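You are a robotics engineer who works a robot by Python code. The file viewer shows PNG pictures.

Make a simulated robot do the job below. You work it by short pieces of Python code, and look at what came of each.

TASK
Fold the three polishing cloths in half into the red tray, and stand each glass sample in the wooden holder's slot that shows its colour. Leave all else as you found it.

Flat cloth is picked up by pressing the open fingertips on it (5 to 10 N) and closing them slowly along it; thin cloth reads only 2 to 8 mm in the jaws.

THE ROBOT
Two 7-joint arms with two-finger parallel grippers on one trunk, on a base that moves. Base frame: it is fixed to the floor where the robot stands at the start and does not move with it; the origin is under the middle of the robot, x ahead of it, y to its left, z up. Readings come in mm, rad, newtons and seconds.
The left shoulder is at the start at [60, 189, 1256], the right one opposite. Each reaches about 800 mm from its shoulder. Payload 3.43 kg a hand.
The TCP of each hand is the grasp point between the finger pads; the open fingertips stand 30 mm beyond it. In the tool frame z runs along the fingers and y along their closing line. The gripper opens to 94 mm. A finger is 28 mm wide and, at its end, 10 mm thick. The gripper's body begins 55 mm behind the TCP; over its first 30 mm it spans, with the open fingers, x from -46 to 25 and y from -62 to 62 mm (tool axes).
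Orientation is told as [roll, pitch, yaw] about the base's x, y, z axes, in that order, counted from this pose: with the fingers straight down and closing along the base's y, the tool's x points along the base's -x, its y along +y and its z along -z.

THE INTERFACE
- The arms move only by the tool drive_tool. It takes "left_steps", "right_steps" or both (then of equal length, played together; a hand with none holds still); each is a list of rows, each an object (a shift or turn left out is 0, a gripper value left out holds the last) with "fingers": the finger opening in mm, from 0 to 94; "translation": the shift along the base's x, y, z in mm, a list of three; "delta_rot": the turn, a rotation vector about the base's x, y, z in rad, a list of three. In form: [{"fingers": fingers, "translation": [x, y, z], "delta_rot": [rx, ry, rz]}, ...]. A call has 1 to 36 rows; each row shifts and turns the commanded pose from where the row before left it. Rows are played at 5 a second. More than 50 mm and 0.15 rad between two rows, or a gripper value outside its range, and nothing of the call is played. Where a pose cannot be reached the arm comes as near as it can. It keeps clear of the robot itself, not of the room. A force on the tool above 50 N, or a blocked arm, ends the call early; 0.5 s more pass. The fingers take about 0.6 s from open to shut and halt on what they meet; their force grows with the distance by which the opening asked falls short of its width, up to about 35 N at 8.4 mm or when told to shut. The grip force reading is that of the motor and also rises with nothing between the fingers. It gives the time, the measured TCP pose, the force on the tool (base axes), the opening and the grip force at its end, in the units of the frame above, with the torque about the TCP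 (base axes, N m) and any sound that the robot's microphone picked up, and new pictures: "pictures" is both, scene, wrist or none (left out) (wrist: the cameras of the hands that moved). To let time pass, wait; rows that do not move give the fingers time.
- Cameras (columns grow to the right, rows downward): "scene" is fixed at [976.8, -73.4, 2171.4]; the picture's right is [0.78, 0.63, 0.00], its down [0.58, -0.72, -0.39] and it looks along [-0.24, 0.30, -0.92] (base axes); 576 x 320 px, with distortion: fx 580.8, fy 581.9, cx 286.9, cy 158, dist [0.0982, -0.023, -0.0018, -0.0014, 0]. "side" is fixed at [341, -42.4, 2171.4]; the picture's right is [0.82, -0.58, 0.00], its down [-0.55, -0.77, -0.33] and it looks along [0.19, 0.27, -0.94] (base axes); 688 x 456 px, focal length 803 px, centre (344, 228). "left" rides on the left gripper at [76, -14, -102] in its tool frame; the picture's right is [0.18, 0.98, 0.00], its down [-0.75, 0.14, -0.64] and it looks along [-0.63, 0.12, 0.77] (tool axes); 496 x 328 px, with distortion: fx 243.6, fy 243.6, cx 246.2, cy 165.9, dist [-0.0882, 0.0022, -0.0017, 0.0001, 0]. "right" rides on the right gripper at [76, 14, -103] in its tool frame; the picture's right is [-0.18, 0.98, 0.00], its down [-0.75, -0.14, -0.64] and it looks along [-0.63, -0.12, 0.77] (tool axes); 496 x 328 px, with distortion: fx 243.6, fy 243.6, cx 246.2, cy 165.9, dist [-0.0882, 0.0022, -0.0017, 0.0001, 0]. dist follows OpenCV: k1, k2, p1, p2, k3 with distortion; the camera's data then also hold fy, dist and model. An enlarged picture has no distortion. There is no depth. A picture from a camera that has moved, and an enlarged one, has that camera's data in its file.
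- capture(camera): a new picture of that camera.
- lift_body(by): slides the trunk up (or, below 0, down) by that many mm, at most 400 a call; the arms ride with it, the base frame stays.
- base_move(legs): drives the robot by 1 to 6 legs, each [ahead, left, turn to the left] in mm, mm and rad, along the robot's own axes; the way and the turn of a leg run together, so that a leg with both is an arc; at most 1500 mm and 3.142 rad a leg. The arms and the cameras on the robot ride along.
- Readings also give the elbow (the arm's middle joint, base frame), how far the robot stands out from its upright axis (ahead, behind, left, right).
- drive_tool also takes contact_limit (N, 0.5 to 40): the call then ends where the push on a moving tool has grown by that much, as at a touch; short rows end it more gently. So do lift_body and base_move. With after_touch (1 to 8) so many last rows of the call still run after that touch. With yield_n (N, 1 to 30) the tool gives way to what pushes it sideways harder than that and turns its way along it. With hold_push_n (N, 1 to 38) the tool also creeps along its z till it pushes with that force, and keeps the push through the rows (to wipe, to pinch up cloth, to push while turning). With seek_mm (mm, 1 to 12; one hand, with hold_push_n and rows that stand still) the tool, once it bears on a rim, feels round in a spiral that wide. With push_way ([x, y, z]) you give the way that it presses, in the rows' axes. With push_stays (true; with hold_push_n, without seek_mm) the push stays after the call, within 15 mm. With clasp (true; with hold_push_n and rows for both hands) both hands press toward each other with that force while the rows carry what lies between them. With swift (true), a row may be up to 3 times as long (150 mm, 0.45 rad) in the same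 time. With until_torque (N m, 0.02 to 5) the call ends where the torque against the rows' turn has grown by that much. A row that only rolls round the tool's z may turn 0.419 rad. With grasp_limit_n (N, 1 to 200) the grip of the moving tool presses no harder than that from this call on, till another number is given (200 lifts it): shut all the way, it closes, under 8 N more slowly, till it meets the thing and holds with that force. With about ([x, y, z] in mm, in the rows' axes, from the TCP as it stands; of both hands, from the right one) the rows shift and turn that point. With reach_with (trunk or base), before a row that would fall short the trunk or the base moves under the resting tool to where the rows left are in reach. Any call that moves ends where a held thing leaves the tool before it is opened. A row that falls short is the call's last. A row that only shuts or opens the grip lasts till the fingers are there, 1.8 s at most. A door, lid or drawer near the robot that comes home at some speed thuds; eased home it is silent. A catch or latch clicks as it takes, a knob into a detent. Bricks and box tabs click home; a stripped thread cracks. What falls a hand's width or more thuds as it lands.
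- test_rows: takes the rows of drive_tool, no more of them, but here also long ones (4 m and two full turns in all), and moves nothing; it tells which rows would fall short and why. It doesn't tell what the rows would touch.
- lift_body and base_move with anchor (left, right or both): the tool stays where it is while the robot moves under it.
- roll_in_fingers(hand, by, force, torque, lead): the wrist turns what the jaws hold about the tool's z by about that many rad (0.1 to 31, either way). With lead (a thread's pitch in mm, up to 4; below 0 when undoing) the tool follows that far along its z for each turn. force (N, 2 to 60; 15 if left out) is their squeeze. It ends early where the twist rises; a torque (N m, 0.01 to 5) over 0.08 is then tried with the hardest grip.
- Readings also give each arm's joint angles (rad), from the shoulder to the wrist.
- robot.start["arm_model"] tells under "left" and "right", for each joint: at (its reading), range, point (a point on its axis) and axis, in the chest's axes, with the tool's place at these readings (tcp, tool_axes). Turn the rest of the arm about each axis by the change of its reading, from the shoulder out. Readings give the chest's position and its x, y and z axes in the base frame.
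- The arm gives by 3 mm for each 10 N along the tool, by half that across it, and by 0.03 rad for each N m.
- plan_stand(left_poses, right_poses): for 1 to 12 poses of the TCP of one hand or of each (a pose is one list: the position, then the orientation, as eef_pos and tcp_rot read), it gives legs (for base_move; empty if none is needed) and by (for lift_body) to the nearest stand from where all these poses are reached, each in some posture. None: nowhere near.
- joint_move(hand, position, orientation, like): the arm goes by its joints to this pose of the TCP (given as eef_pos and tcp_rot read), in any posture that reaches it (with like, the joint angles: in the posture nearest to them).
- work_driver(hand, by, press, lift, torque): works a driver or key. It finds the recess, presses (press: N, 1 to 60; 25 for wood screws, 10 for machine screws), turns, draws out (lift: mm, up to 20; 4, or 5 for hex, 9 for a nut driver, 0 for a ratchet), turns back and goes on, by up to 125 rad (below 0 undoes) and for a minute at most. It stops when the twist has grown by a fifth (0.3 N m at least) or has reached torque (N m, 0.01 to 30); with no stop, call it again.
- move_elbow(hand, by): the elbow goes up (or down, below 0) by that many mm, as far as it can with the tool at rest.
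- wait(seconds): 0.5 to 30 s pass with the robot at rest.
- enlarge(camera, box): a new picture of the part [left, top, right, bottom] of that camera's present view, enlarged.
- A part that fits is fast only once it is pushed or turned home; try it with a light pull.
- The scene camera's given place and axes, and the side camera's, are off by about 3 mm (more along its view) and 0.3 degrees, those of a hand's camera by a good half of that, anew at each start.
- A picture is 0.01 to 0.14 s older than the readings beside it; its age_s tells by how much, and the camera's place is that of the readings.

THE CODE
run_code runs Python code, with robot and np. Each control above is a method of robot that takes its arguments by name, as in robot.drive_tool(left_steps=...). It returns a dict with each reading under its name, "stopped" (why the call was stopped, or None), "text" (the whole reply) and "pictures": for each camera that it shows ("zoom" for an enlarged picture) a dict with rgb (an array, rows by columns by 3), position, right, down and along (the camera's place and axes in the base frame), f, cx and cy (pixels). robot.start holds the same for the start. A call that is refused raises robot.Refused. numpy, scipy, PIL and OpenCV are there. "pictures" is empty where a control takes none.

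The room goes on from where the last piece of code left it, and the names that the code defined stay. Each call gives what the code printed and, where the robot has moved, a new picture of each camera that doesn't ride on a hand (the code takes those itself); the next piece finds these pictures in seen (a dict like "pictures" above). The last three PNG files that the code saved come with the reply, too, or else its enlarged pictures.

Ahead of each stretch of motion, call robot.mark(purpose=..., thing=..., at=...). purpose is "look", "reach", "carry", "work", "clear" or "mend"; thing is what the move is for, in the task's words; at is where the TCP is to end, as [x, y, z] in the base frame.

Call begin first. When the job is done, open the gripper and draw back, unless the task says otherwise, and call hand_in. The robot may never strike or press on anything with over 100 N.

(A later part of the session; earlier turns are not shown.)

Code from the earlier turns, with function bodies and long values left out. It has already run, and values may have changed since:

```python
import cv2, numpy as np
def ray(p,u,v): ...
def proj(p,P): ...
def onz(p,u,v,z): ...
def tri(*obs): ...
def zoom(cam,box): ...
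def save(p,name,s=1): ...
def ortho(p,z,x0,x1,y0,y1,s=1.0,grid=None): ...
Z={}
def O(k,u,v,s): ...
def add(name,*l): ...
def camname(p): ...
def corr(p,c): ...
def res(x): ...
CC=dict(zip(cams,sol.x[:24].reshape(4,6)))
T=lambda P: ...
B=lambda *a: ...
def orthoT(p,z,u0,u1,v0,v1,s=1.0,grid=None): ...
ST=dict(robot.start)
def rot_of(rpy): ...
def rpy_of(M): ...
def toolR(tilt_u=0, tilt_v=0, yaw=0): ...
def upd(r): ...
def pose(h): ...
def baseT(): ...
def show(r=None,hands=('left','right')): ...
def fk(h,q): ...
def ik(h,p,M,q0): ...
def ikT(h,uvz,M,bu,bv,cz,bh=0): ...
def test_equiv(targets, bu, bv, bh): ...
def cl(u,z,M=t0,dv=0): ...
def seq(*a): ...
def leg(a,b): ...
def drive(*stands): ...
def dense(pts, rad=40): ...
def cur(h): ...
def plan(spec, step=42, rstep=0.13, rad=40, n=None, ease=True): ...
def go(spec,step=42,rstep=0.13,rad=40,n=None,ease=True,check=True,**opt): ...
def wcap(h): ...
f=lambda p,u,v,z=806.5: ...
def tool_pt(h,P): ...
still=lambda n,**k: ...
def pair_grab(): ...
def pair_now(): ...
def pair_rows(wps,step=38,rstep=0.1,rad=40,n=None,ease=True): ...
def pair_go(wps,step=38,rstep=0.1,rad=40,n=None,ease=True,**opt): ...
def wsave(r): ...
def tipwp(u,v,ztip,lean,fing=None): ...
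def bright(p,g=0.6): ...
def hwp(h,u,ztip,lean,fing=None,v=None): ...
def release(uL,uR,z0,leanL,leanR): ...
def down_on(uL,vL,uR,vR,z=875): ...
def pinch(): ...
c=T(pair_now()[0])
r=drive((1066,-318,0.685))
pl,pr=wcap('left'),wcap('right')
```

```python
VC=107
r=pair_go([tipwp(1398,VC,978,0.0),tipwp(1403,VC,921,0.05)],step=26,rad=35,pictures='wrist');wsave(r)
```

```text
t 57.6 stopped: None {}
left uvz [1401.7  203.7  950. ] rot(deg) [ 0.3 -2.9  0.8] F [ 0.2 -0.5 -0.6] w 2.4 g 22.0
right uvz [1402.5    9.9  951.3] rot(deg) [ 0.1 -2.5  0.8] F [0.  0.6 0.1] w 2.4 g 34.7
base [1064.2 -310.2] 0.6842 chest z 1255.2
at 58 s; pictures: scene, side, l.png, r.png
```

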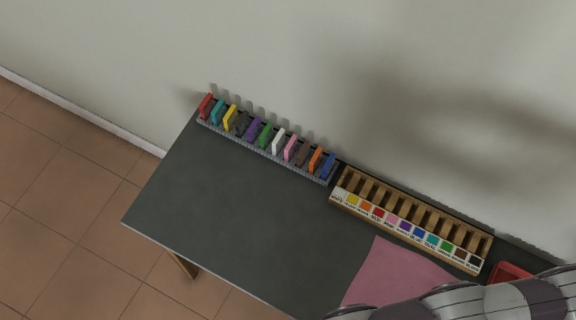

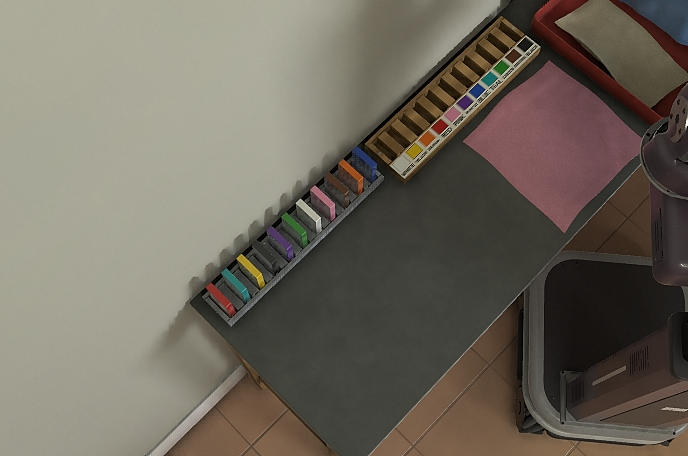

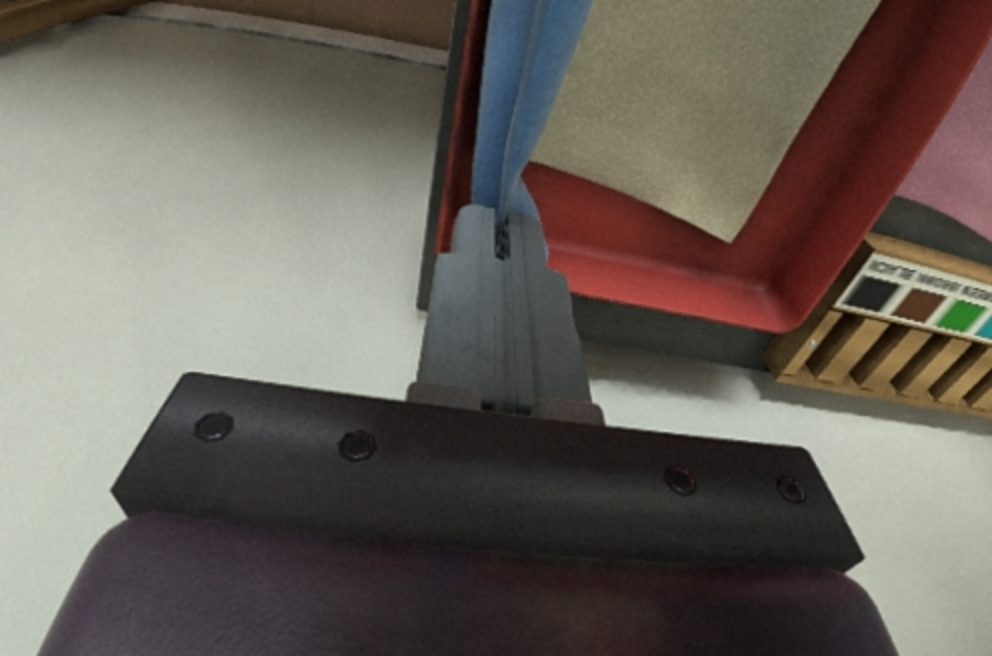

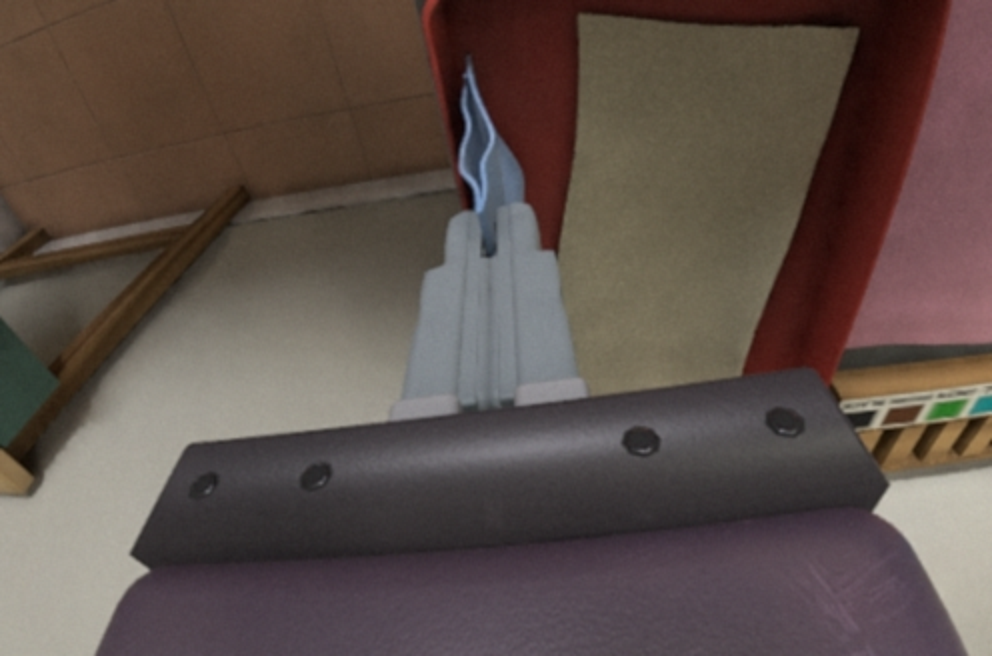

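```python
r=pair_go([tipwp(1281,VC,822,0.40)],step=16,pictures='wrist');wsave(r)
zr=zoom('right',[100,40,300,170]);save(bright(zr),'r.png',2)
```

```text
t 61.6 stopped: None {}
left uvz [1269.5  203.3  849.4] rot(deg) [  0.1 -23.2   1. ] F [ 0.3 -0.7 -0.6] w 2.4 g 22.2
right uvz [1269.    10.   849.8] rot(deg) [  0.1 -22.8   1. ] F [0.  0.6 0.6] w 2.4 g 34.8
base [1064.2 -310.2] 0.6842 chest z 1255.2
at 62 s; pictures: scene, side, l.png, r.png
```

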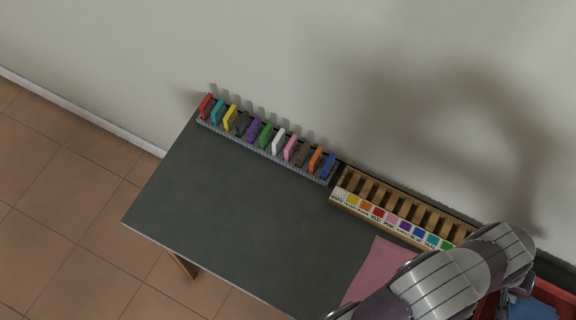

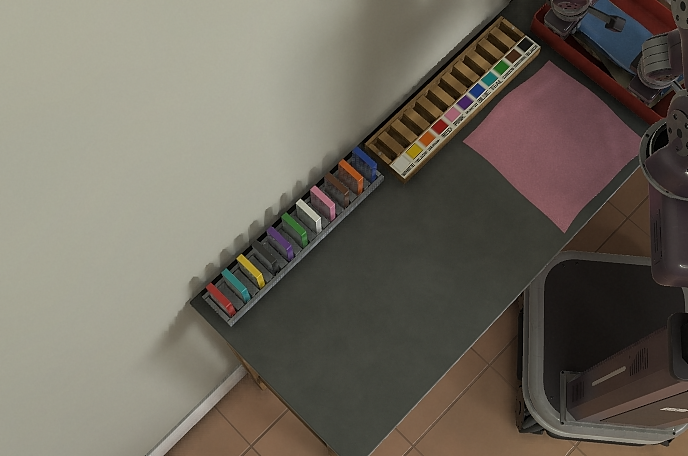

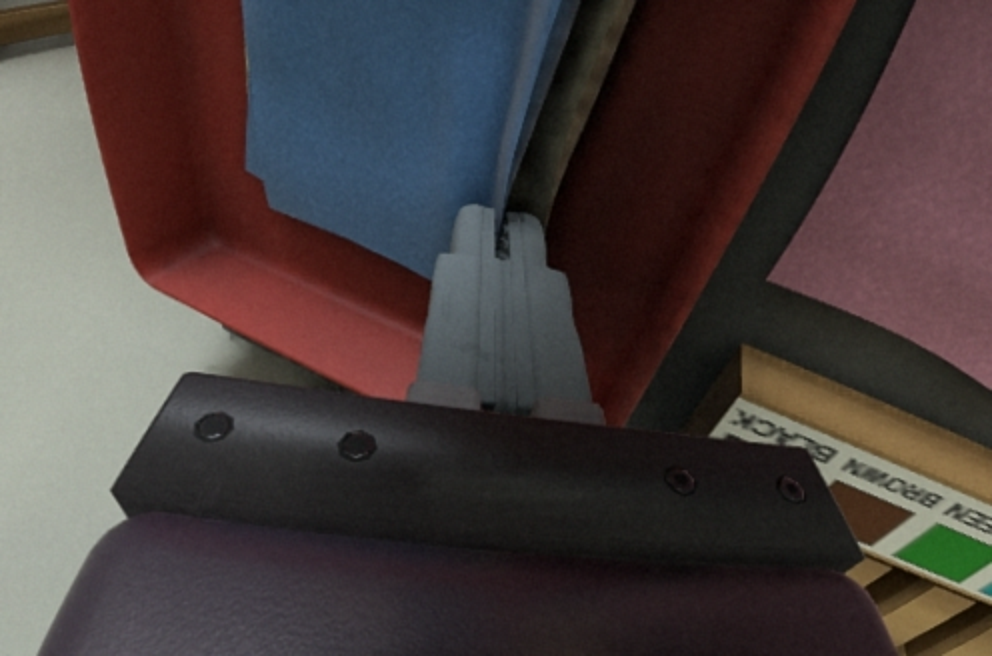

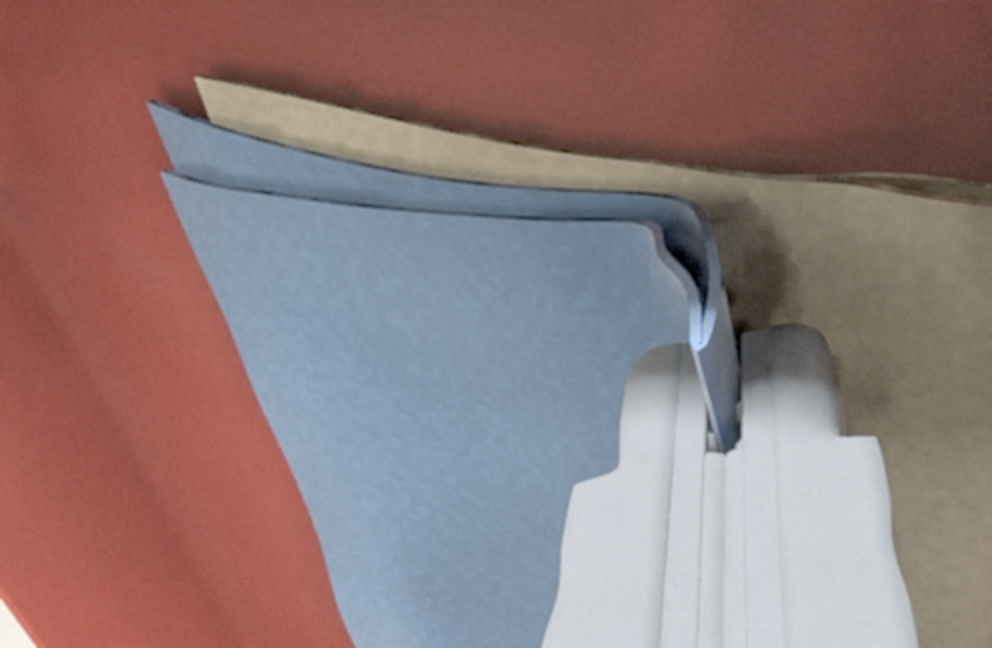

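```python
pl=r['pictures']['left']
print(f(zr,148,101,812),f(zr,161,172,813),f(pl,246,169,812),f(pl,270,208,813))
robot.mark(purpose='clear',thing='blue polishing cloth',at=B(1252,204,920).tolist())
r=release(1281,1281,822,0.40,0.40)
```

```text
[1369.4  -33.5  812. ] [1372.5  -23.8  813. ] [1391.   217.2  812. ] [1378.8  229.6  813. ]
t 64.0 stopped: None {}
left uvz [1252.7  203.7  921.8] rot(deg) [ -0.  -11.4   1.8] F [ 0.3 -0.4 -0.5] w 18.2 g 0.0
right uvz [1257.6   10.1  921.5] rot(deg) [ -0.4 -11.8   1.9] F [-0.1  0.   0.3] w 17.5 g 0.2
base [1064.2 -310.2] 0.6842 chest z 1255.2
at 64 s; pictures: scene, side, l.png, r.png
```

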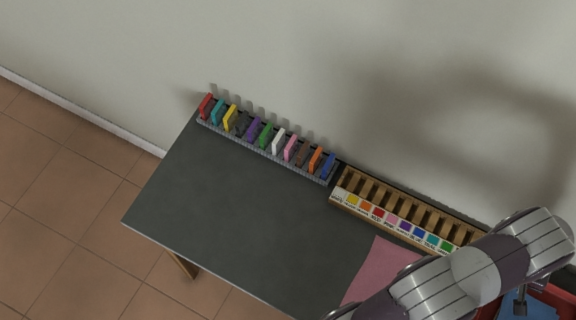

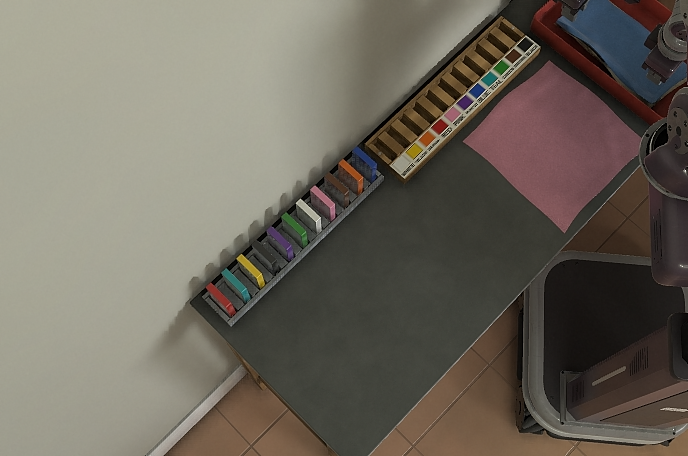

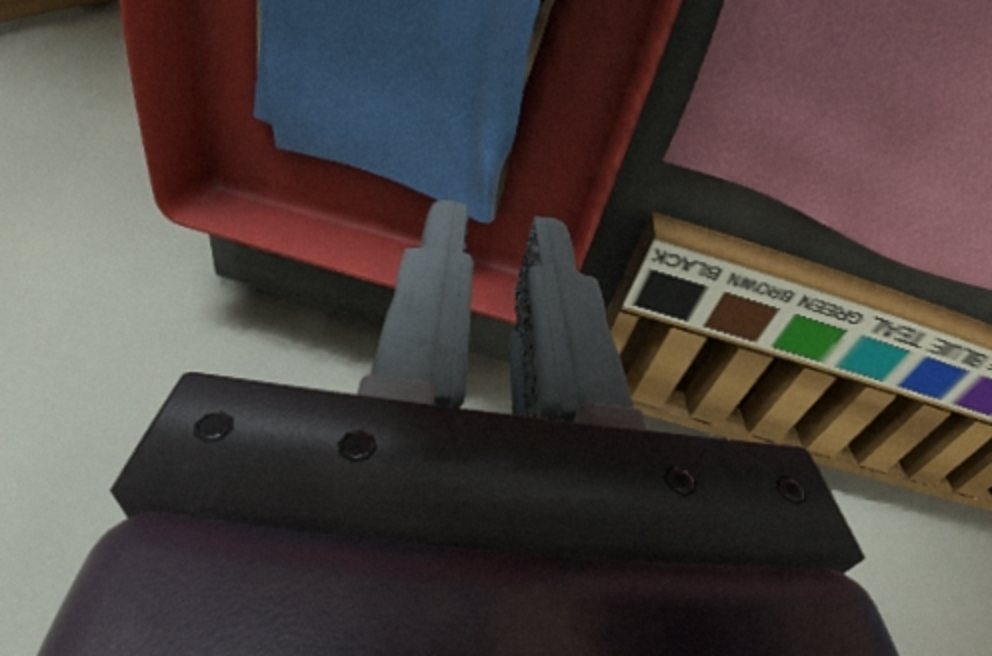

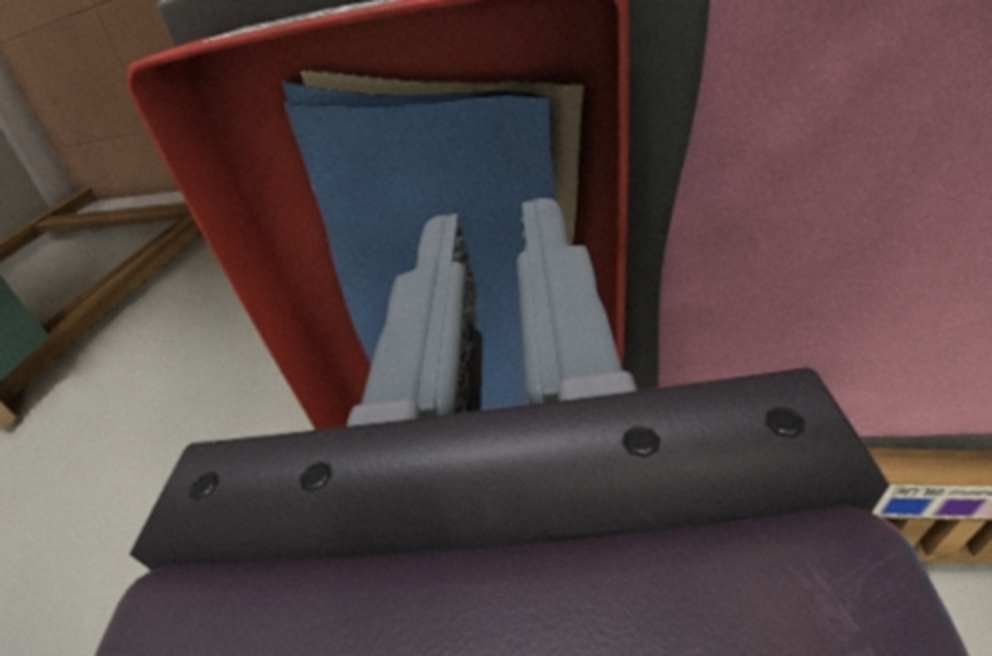

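```python
robot.mark(purpose='reach',thing='pink polishing cloth',at=B(1076,166,835).tolist())
r=drive((928,-318,0.685))
pl,pr=wcap('left'),wcap('right');save(pl,'l.png',2);save(pr,'r.png',2)
```

```text
t 66.0 stopped: None {}
left uvz [1117.2  197.2  921.7] rot(deg) [ -0.1 -11.3   1.8] F [ 0.3 -0.2 -0.3] w 18.2 g 0.1
right uvz [1122.6    3.6  921.6] rot(deg) [ -0.4 -11.8   1.9] F [-0.1 -0.2  0.6] w 17.5 g 0.0
base [ 929.5 -318.1] 0.6832 chest z 1255.1
at 66 s; pictures: scene, side, l.png, r.png
```

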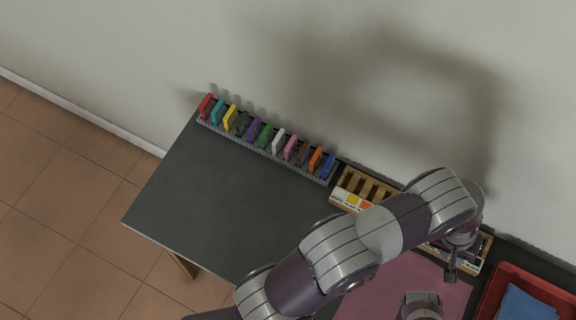

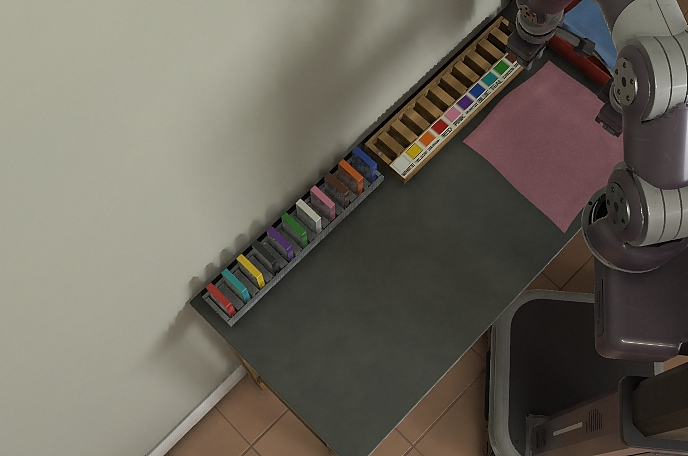

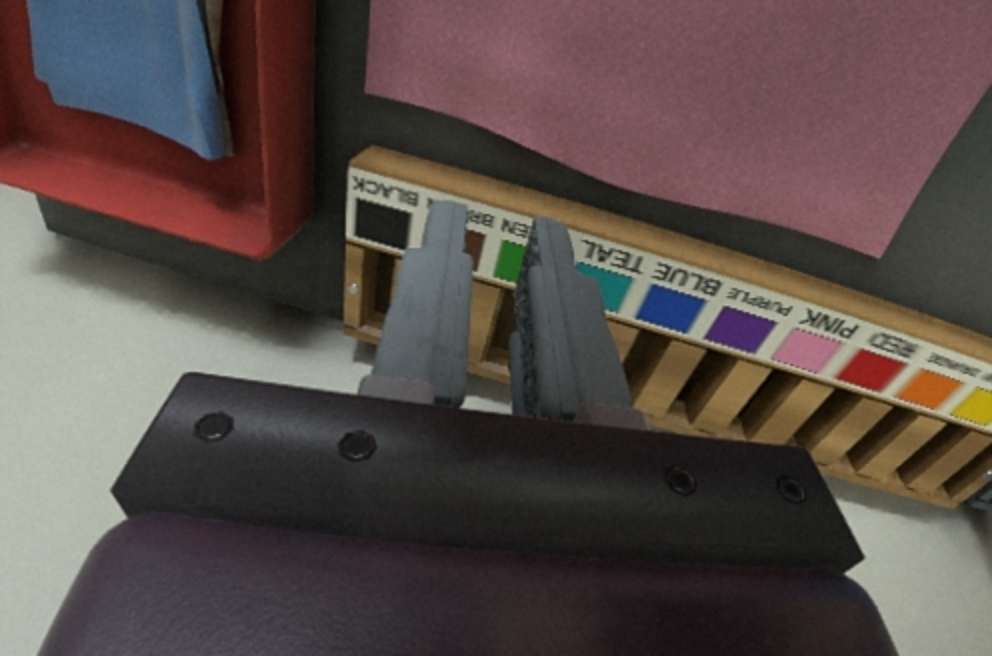

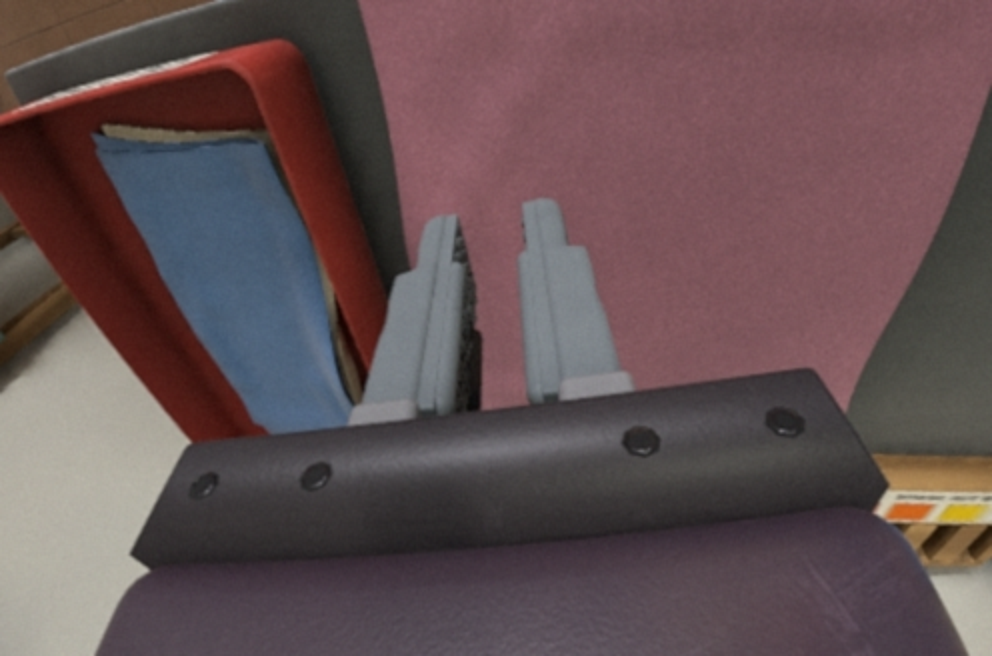

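```python
a,b=f(pl,879,259,805),f(pl,365,92,805);print(a,b,np.linalg.norm(a-b),f(pr,360,2,806),f(pr,990,92,806))
uL=(a[0]+b[0])/2-2.2;vL=(a[1]+b[1])/2-22;uR=(f(pr,360,2,806)[0]+f(pr,990,92,806)[0])/2-0.5;vR=-28
print(uL,vL,uR,vR)
assert abs(uL-1075)<6 and abs(uR-1069)<6
tc=toolR(yaw=-0.01)
r=down_on(uL,vL,uR,vR)
assert 4<ST['left_contact_force'][2]<13 and 4<ST['right_contact_force'][2]<13
robot.mark(purpose='work',thing='pink polishing cloth',at=B(uL,vL,834).tolist())
r=pinch()
```

```text
[953.7 191.5 805. ] [1202.4  188.   805. ] 248.7400704083347 [1191.5  -63.9  806. ] [948.4 -12.9 806. ]
1075.8719910217378 167.7052528962441 1069.4572498656562 -28
t 67.6 stopped: None {}
left uvz [1075.2  168.1  838.9] rot(deg) [-0.1 -0.3 -0.7] F [ 0.4 -0.6 -0.2] w 56.4 g 0.0
right uvz [1068.9  -28.2  839.5] rot(deg) [ 0.1 -0.2 -0.7] F [-0.  -0.1  0.2] w 56.4 g 0.1
base [ 929.6 -318.1] 0.6832 chest z 1255.1
t 68.9 stopped: None {}
left uvz [1074.9  167.8  832.8] rot(deg) [ 0.1 -0.3 -0.7] F [-0.9 -0.9  8.8] w 56.4 g 0.1
right uvz [1068.8  -28.2  833.8] rot(deg) [ 0.   0.  -0.6] F [-1.3 -0.7  8.3] w 55.2 g 0.0
base [ 929.5 -318.1] 0.6832 chest z 1255.4
t 72.5 stopped: None {}
left uvz [1075.5  167.9  832.9] rot(deg) [ 0.2 -0.  -0.7] F [ 0.  -0.9  7.1] w 8.9 g 28.7
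right uvz [1069.1  -27.8  833.8] rot(deg) [ 0.   0.2 -0.8] F [0.2 1.2 7.5] w 2.6 g 31.0
base [ 929.6 -318.1] 0.6832 chest z 1255.3
at 73 s; pictures: scene, side, l.png, r.png
```

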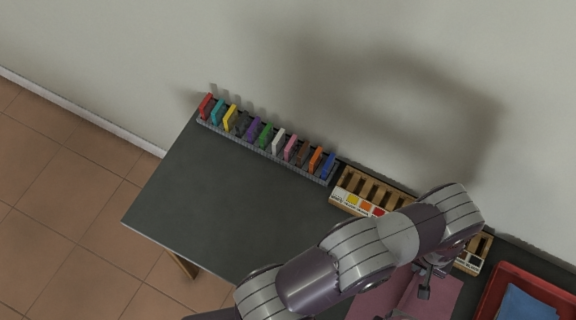

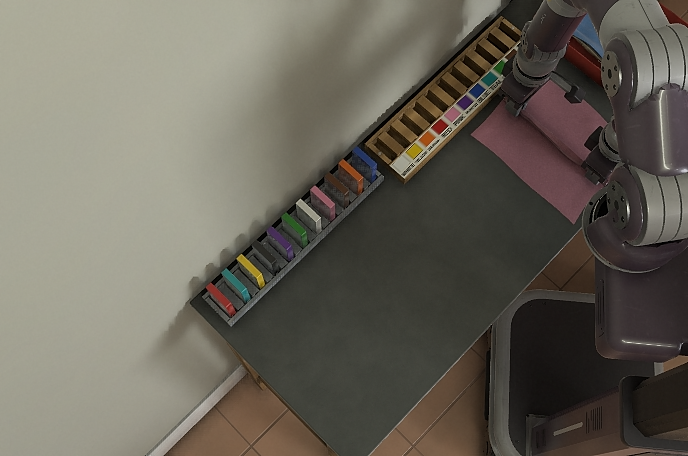

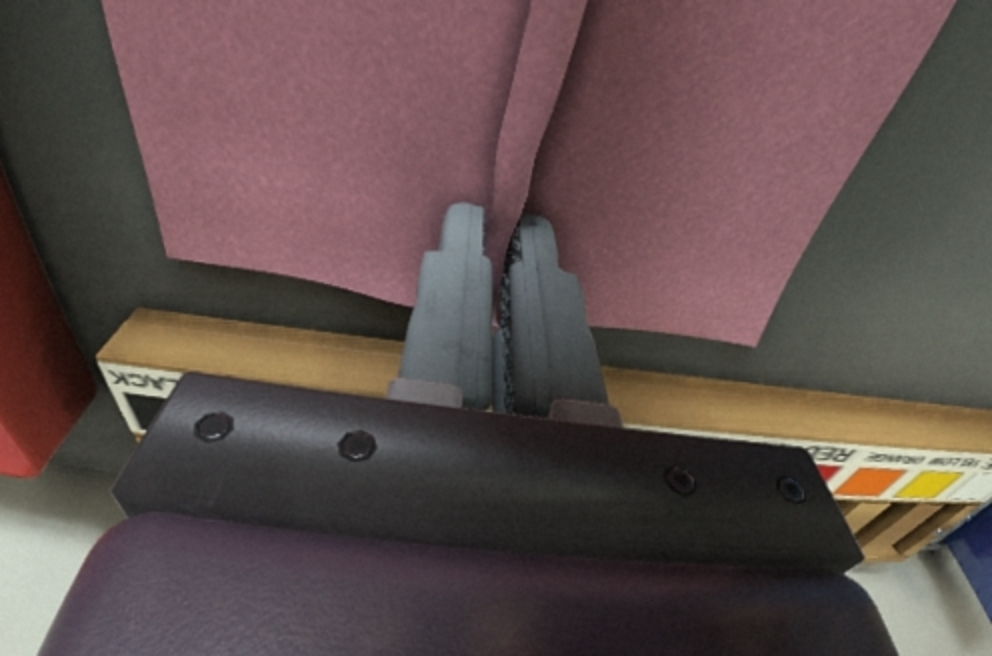

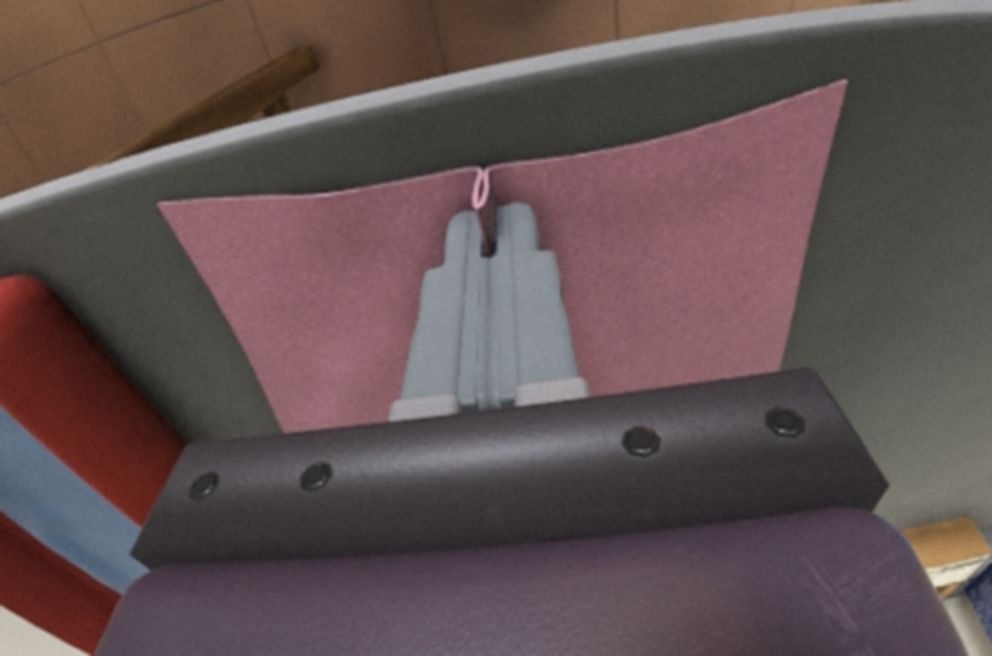

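```python
pl,pr=r['pictures']['left'],r['pictures']['right']
print('far corners',f(pl,757,347,804),f(pl,167,257,804),'near',f(pr,847,79,805),f(pr,158,203,805))
pair_grab()
robot.mark(purpose='carry',thing='pink polishing cloth',at=B(1272,204,852).tolist())
c=T(pair_now()[0])
r=pair_go([((c[0],c[1],975),toolR(yaw=-0.03)),((c[0]+90,95,1015),toolR())],step=28,rad=35,pictures='wrist');wsave(r)
```

```text
far corners [971.4 190.9 804. ] [1179.   187.8  804. ] near [968.2 -61.8 805. ] [1163.5  -65.7  805. ]
pair yaw -1.8662755044602066 dist 195.77686278005376
t 75.1 stopped: None {}
left uvz [1162.3  193.1 1012.9] rot(deg) [0.1 0.1 1.1] F [ 0.6 -0.3 -0.3] w 7.9 g 25.6
right uvz [1162.    -3.4 1012.9] rot(deg) [ 0.  -0.1  0.9] F [-0.1 -0.1 -0.1] w 2.6 g 31.1
base [ 929.6 -318.1] 0.6832 chest z 1255.3
at 75 s; pictures: scene, side, l.png, r.png
```

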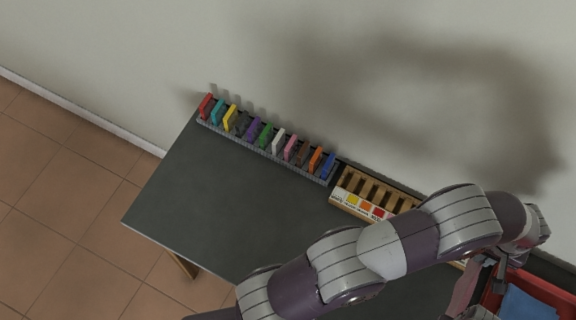

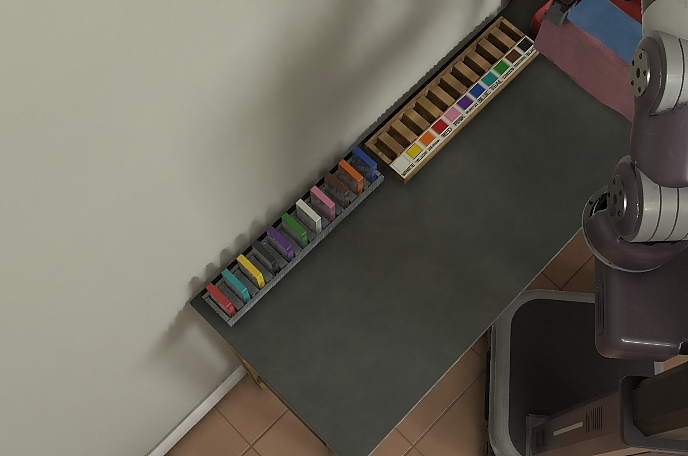

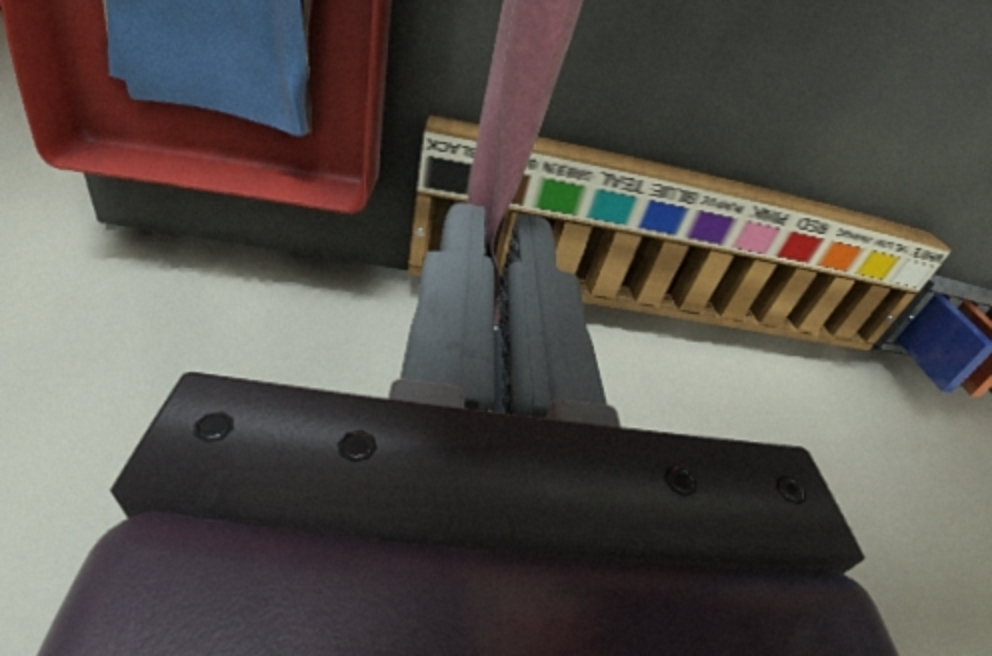

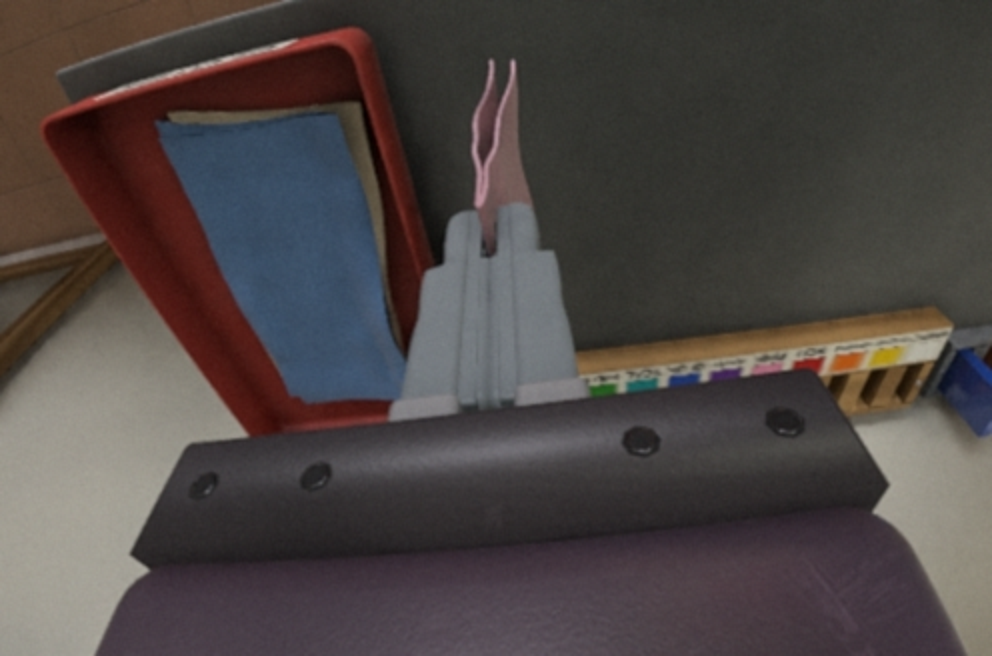

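```python
r=drive((1065,-315,0.685))
r=pair_go([tipwp(1398,VC,979,0.0),tipwp(1403,VC,923,0.05)],step=26,rad=35,pictures='wrist');wsave(r)
```

```text
t 79.1 stopped: None {}
left uvz [1294.6  193.8 1013. ] rot(deg) [0.1 0.  1.2] F [ 0.6  0.1 -0.7] w 7.9 g 26.0
right uvz [1294.5   -2.  1013.4] rot(deg) [ 0.  -0.1  1.5] F [ 0.1 -0.  -0.1] w 2.6 g 30.6
base [1063.3 -317.2] 0.6832 chest z 1255.2
t 81.3 stopped: None {}
left uvz [1401.8  204.5  952.2] rot(deg) [ 0.4 -2.9  1.2] F [ 0.1 -0.6 -0.3] w 2.4 g 34.7
right uvz [1401.7    8.9  952.7] rot(deg) [-0.1 -2.4  1. ] F [ 0.   0.1 -0.1] w 2.6 g 30.6
base [1063.1 -317.3] 0.6832 chest z 1255.3
at 81 s; pictures: scene, side, l.png, r.png
```

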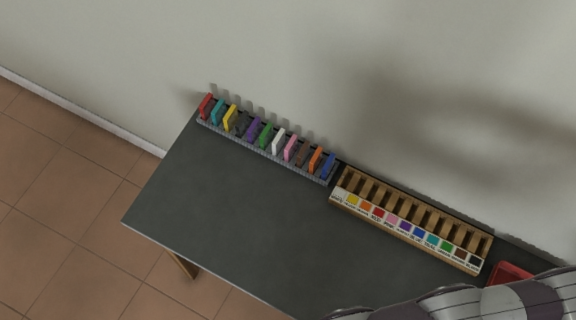

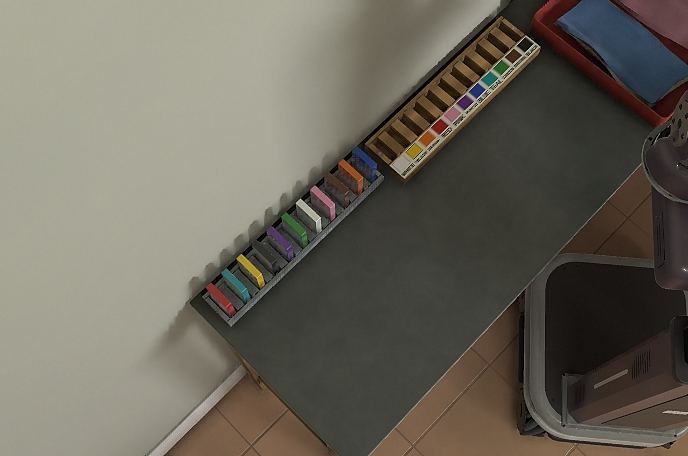

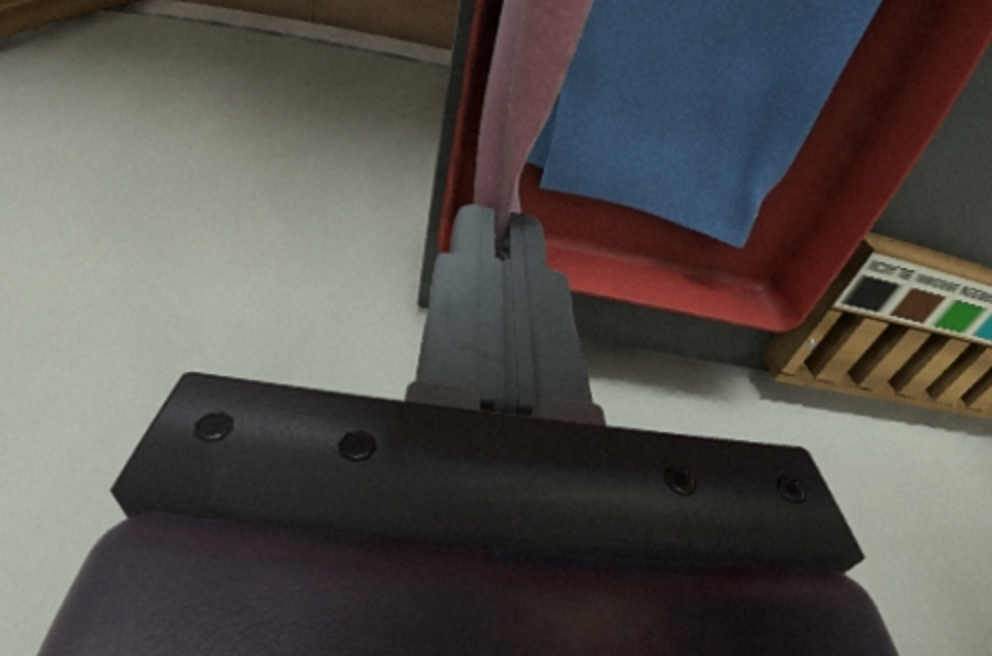

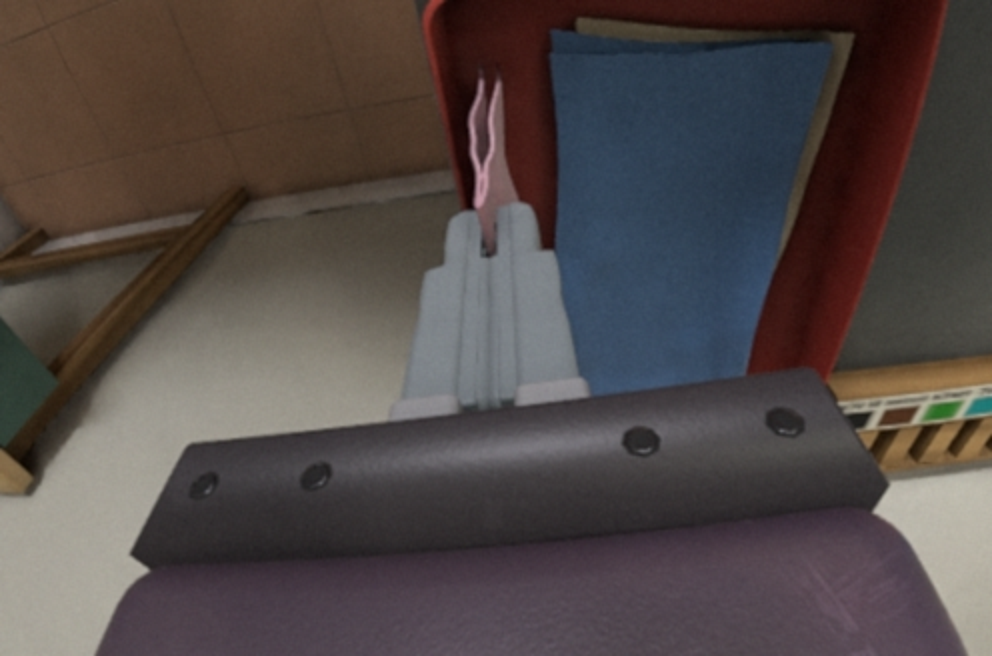

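```python
r=pair_go([tipwp(1282,VC,826,0.40)],step=16,pictures='wrist');wsave(r)
zr=zoom('right',[100,40,300,170]);save(bright(zr),'r.png',2)
```

```text
t 85.8 stopped: None {}
left uvz [1271.   205.8  853.1] rot(deg) [ -0.2 -22.7   1. ] F [ 0.5 -0.4 -0.1] w 2.4 g 35.0
right uvz [1269.6    9.5  854.4] rot(deg) [  0.  -22.7   1. ] F [0.1 0.4 0.4] w 2.4 g 30.7
base [1063.1 -317.3] 0.6832 chest z 1255.1
at 86 s; pictures: scene, side, l.png, r.png
```

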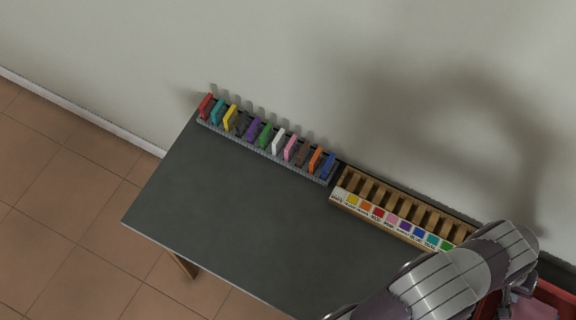

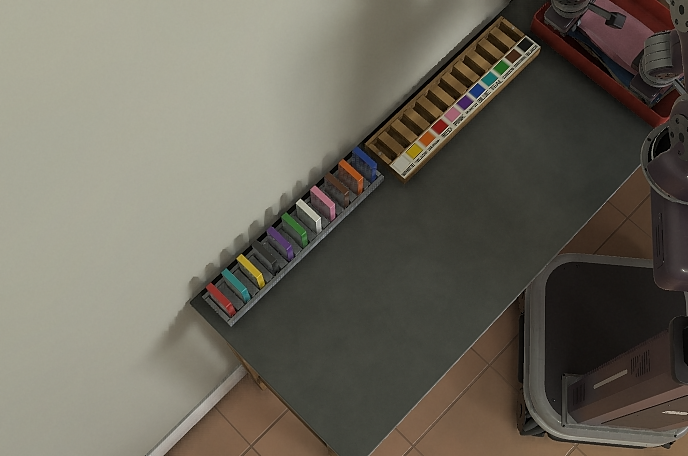

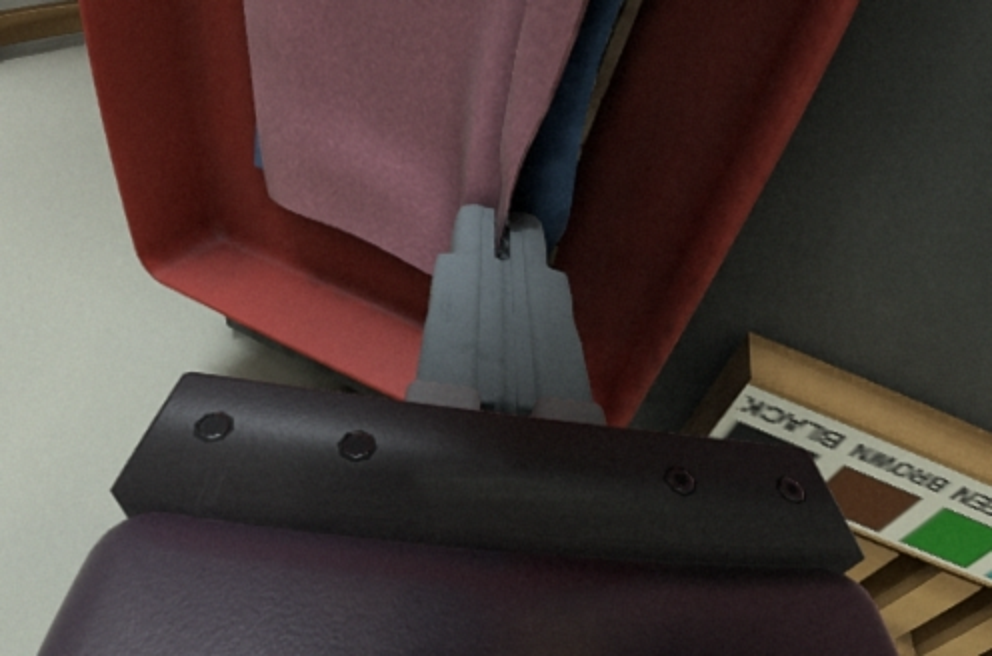

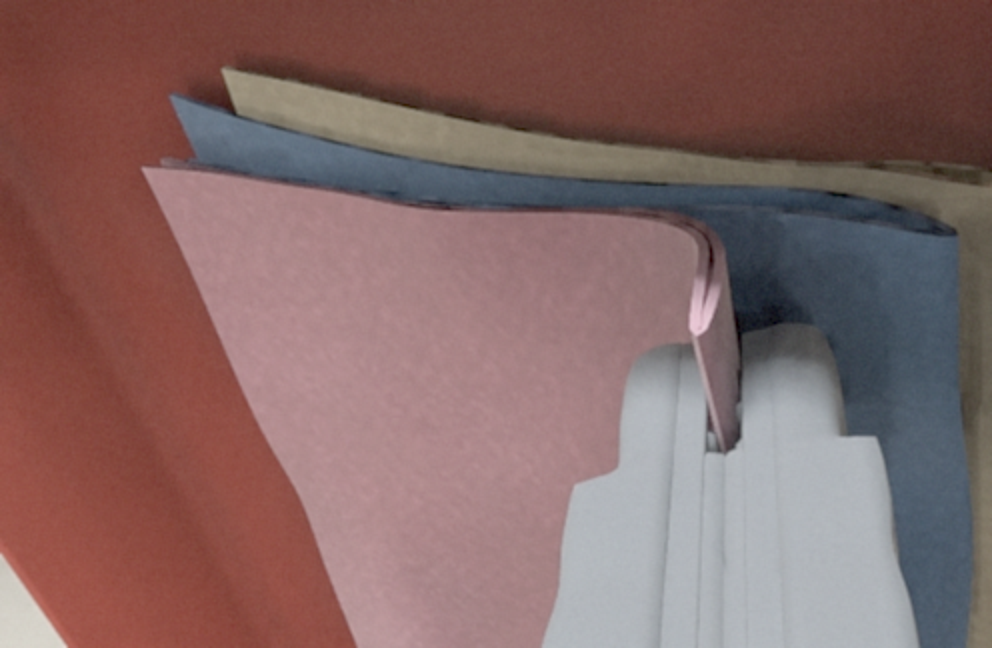

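```python
robot.mark(purpose='clear',thing='pink polishing cloth',at=B(1252,204,925).tolist())
r=release(1282,1281,826,0.40,0.40)
```

```text
t 87.9 stopped: None {}
left uvz [1254.   205.1  925.9] rot(deg) [  0.1 -11.7   1.7] F [ 0.4 -0.2 -0.6] w 17.5 g 0.1
right uvz [1259.3   10.3  925.4] rot(deg) [ -0.5 -11.7   1.9] F [0.  0.  0.2] w 17.5 g 0.1
base [1063.1 -317.3] 0.6832 chest z 1255.0
at 88 s; pictures: scene, side, l.png, r.png
```

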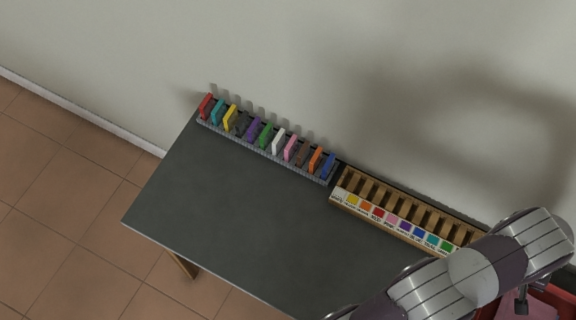

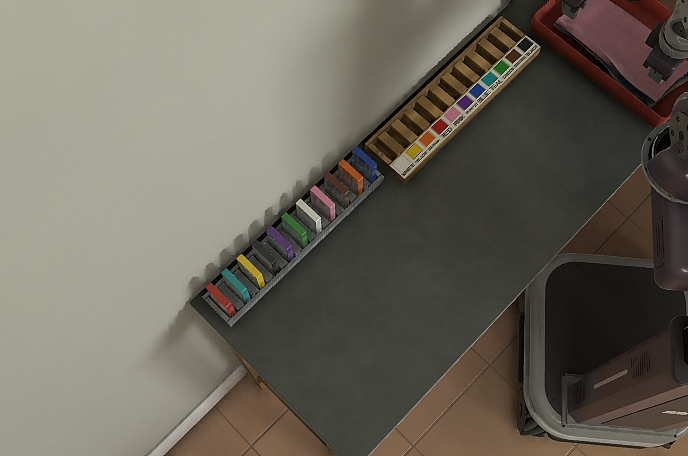

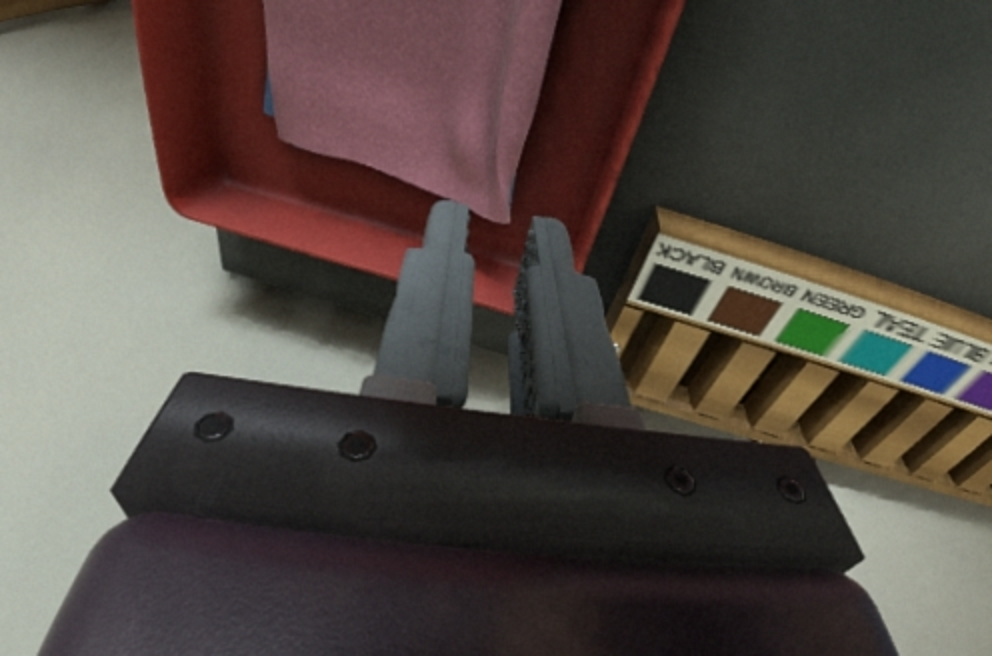

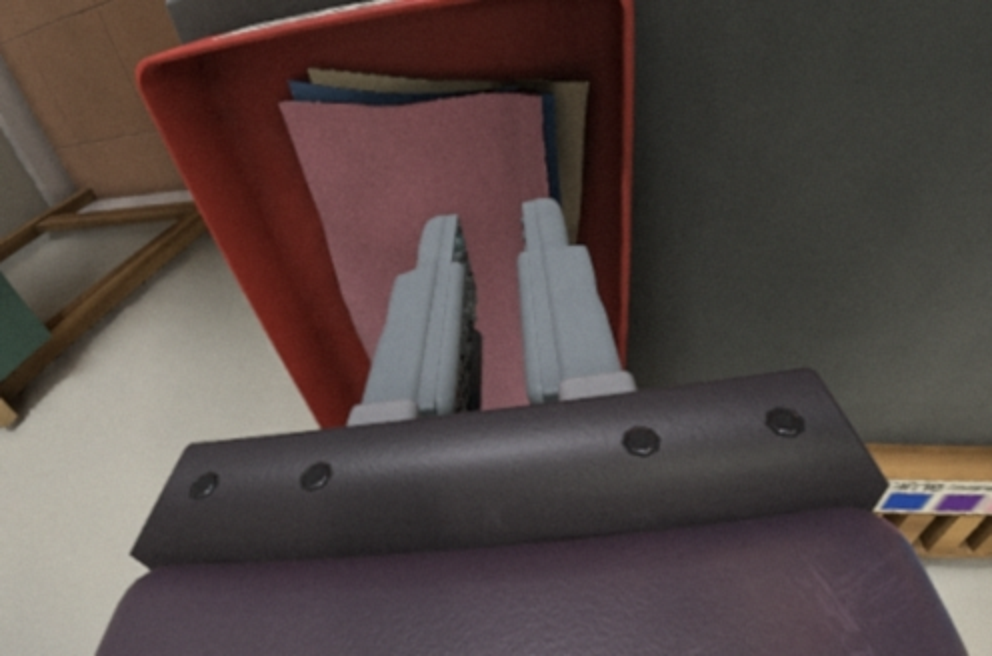

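```python
def orthoG(p,z,u0,u1,v0,v1,s,step=5):
    im=orthoT(p,z,u0,u1,v0,v1,s);im=(255*(im/255.)**0.7).astype(np.uint8).copy()
    for x in np.arange(np.ceil(u0/step)*step,u1,step):
        c=int(round((x-u0)*s));cv2.line(im,(c,0),(c,10 if x%10==0 else 5),(255,255,0),1)
        if x%20==0: cv2.putText(im,str(int(x)),(c-14,24),0,0.4,(255,255,0),1)
    for y in np.arange(np.ceil(v0/step)*step,v1,step):
        c=int(round((v1-y)*s));cv2.line(im,(0,c),(10 if y%10==0 else 5,c),(255,255,0),1)
        if y%20==0: cv2.putText(im,str(int(y)),(12,c+4),0,0.4,(255,255,0),1)
    return im
Z['c_m']=corr(zoom('scene',[365,185,461,239]),CC['scene'])
save(orthoG(Z['c_m'],831.3,900,1060,205,315,7),'o1.png')
Z['s_m']=corr(zoom('side',[400,70,515,146]),CC['side'])
save(orthoG(Z['s_m'],831.3,900,1060,205,315,7),'o2.png')
zl=zoom('left',[165,85,345,215]);save(bright(zl),'l.png',2)
```

```text
at 88 s; pictures: o1.png, o2.png, l.png
```

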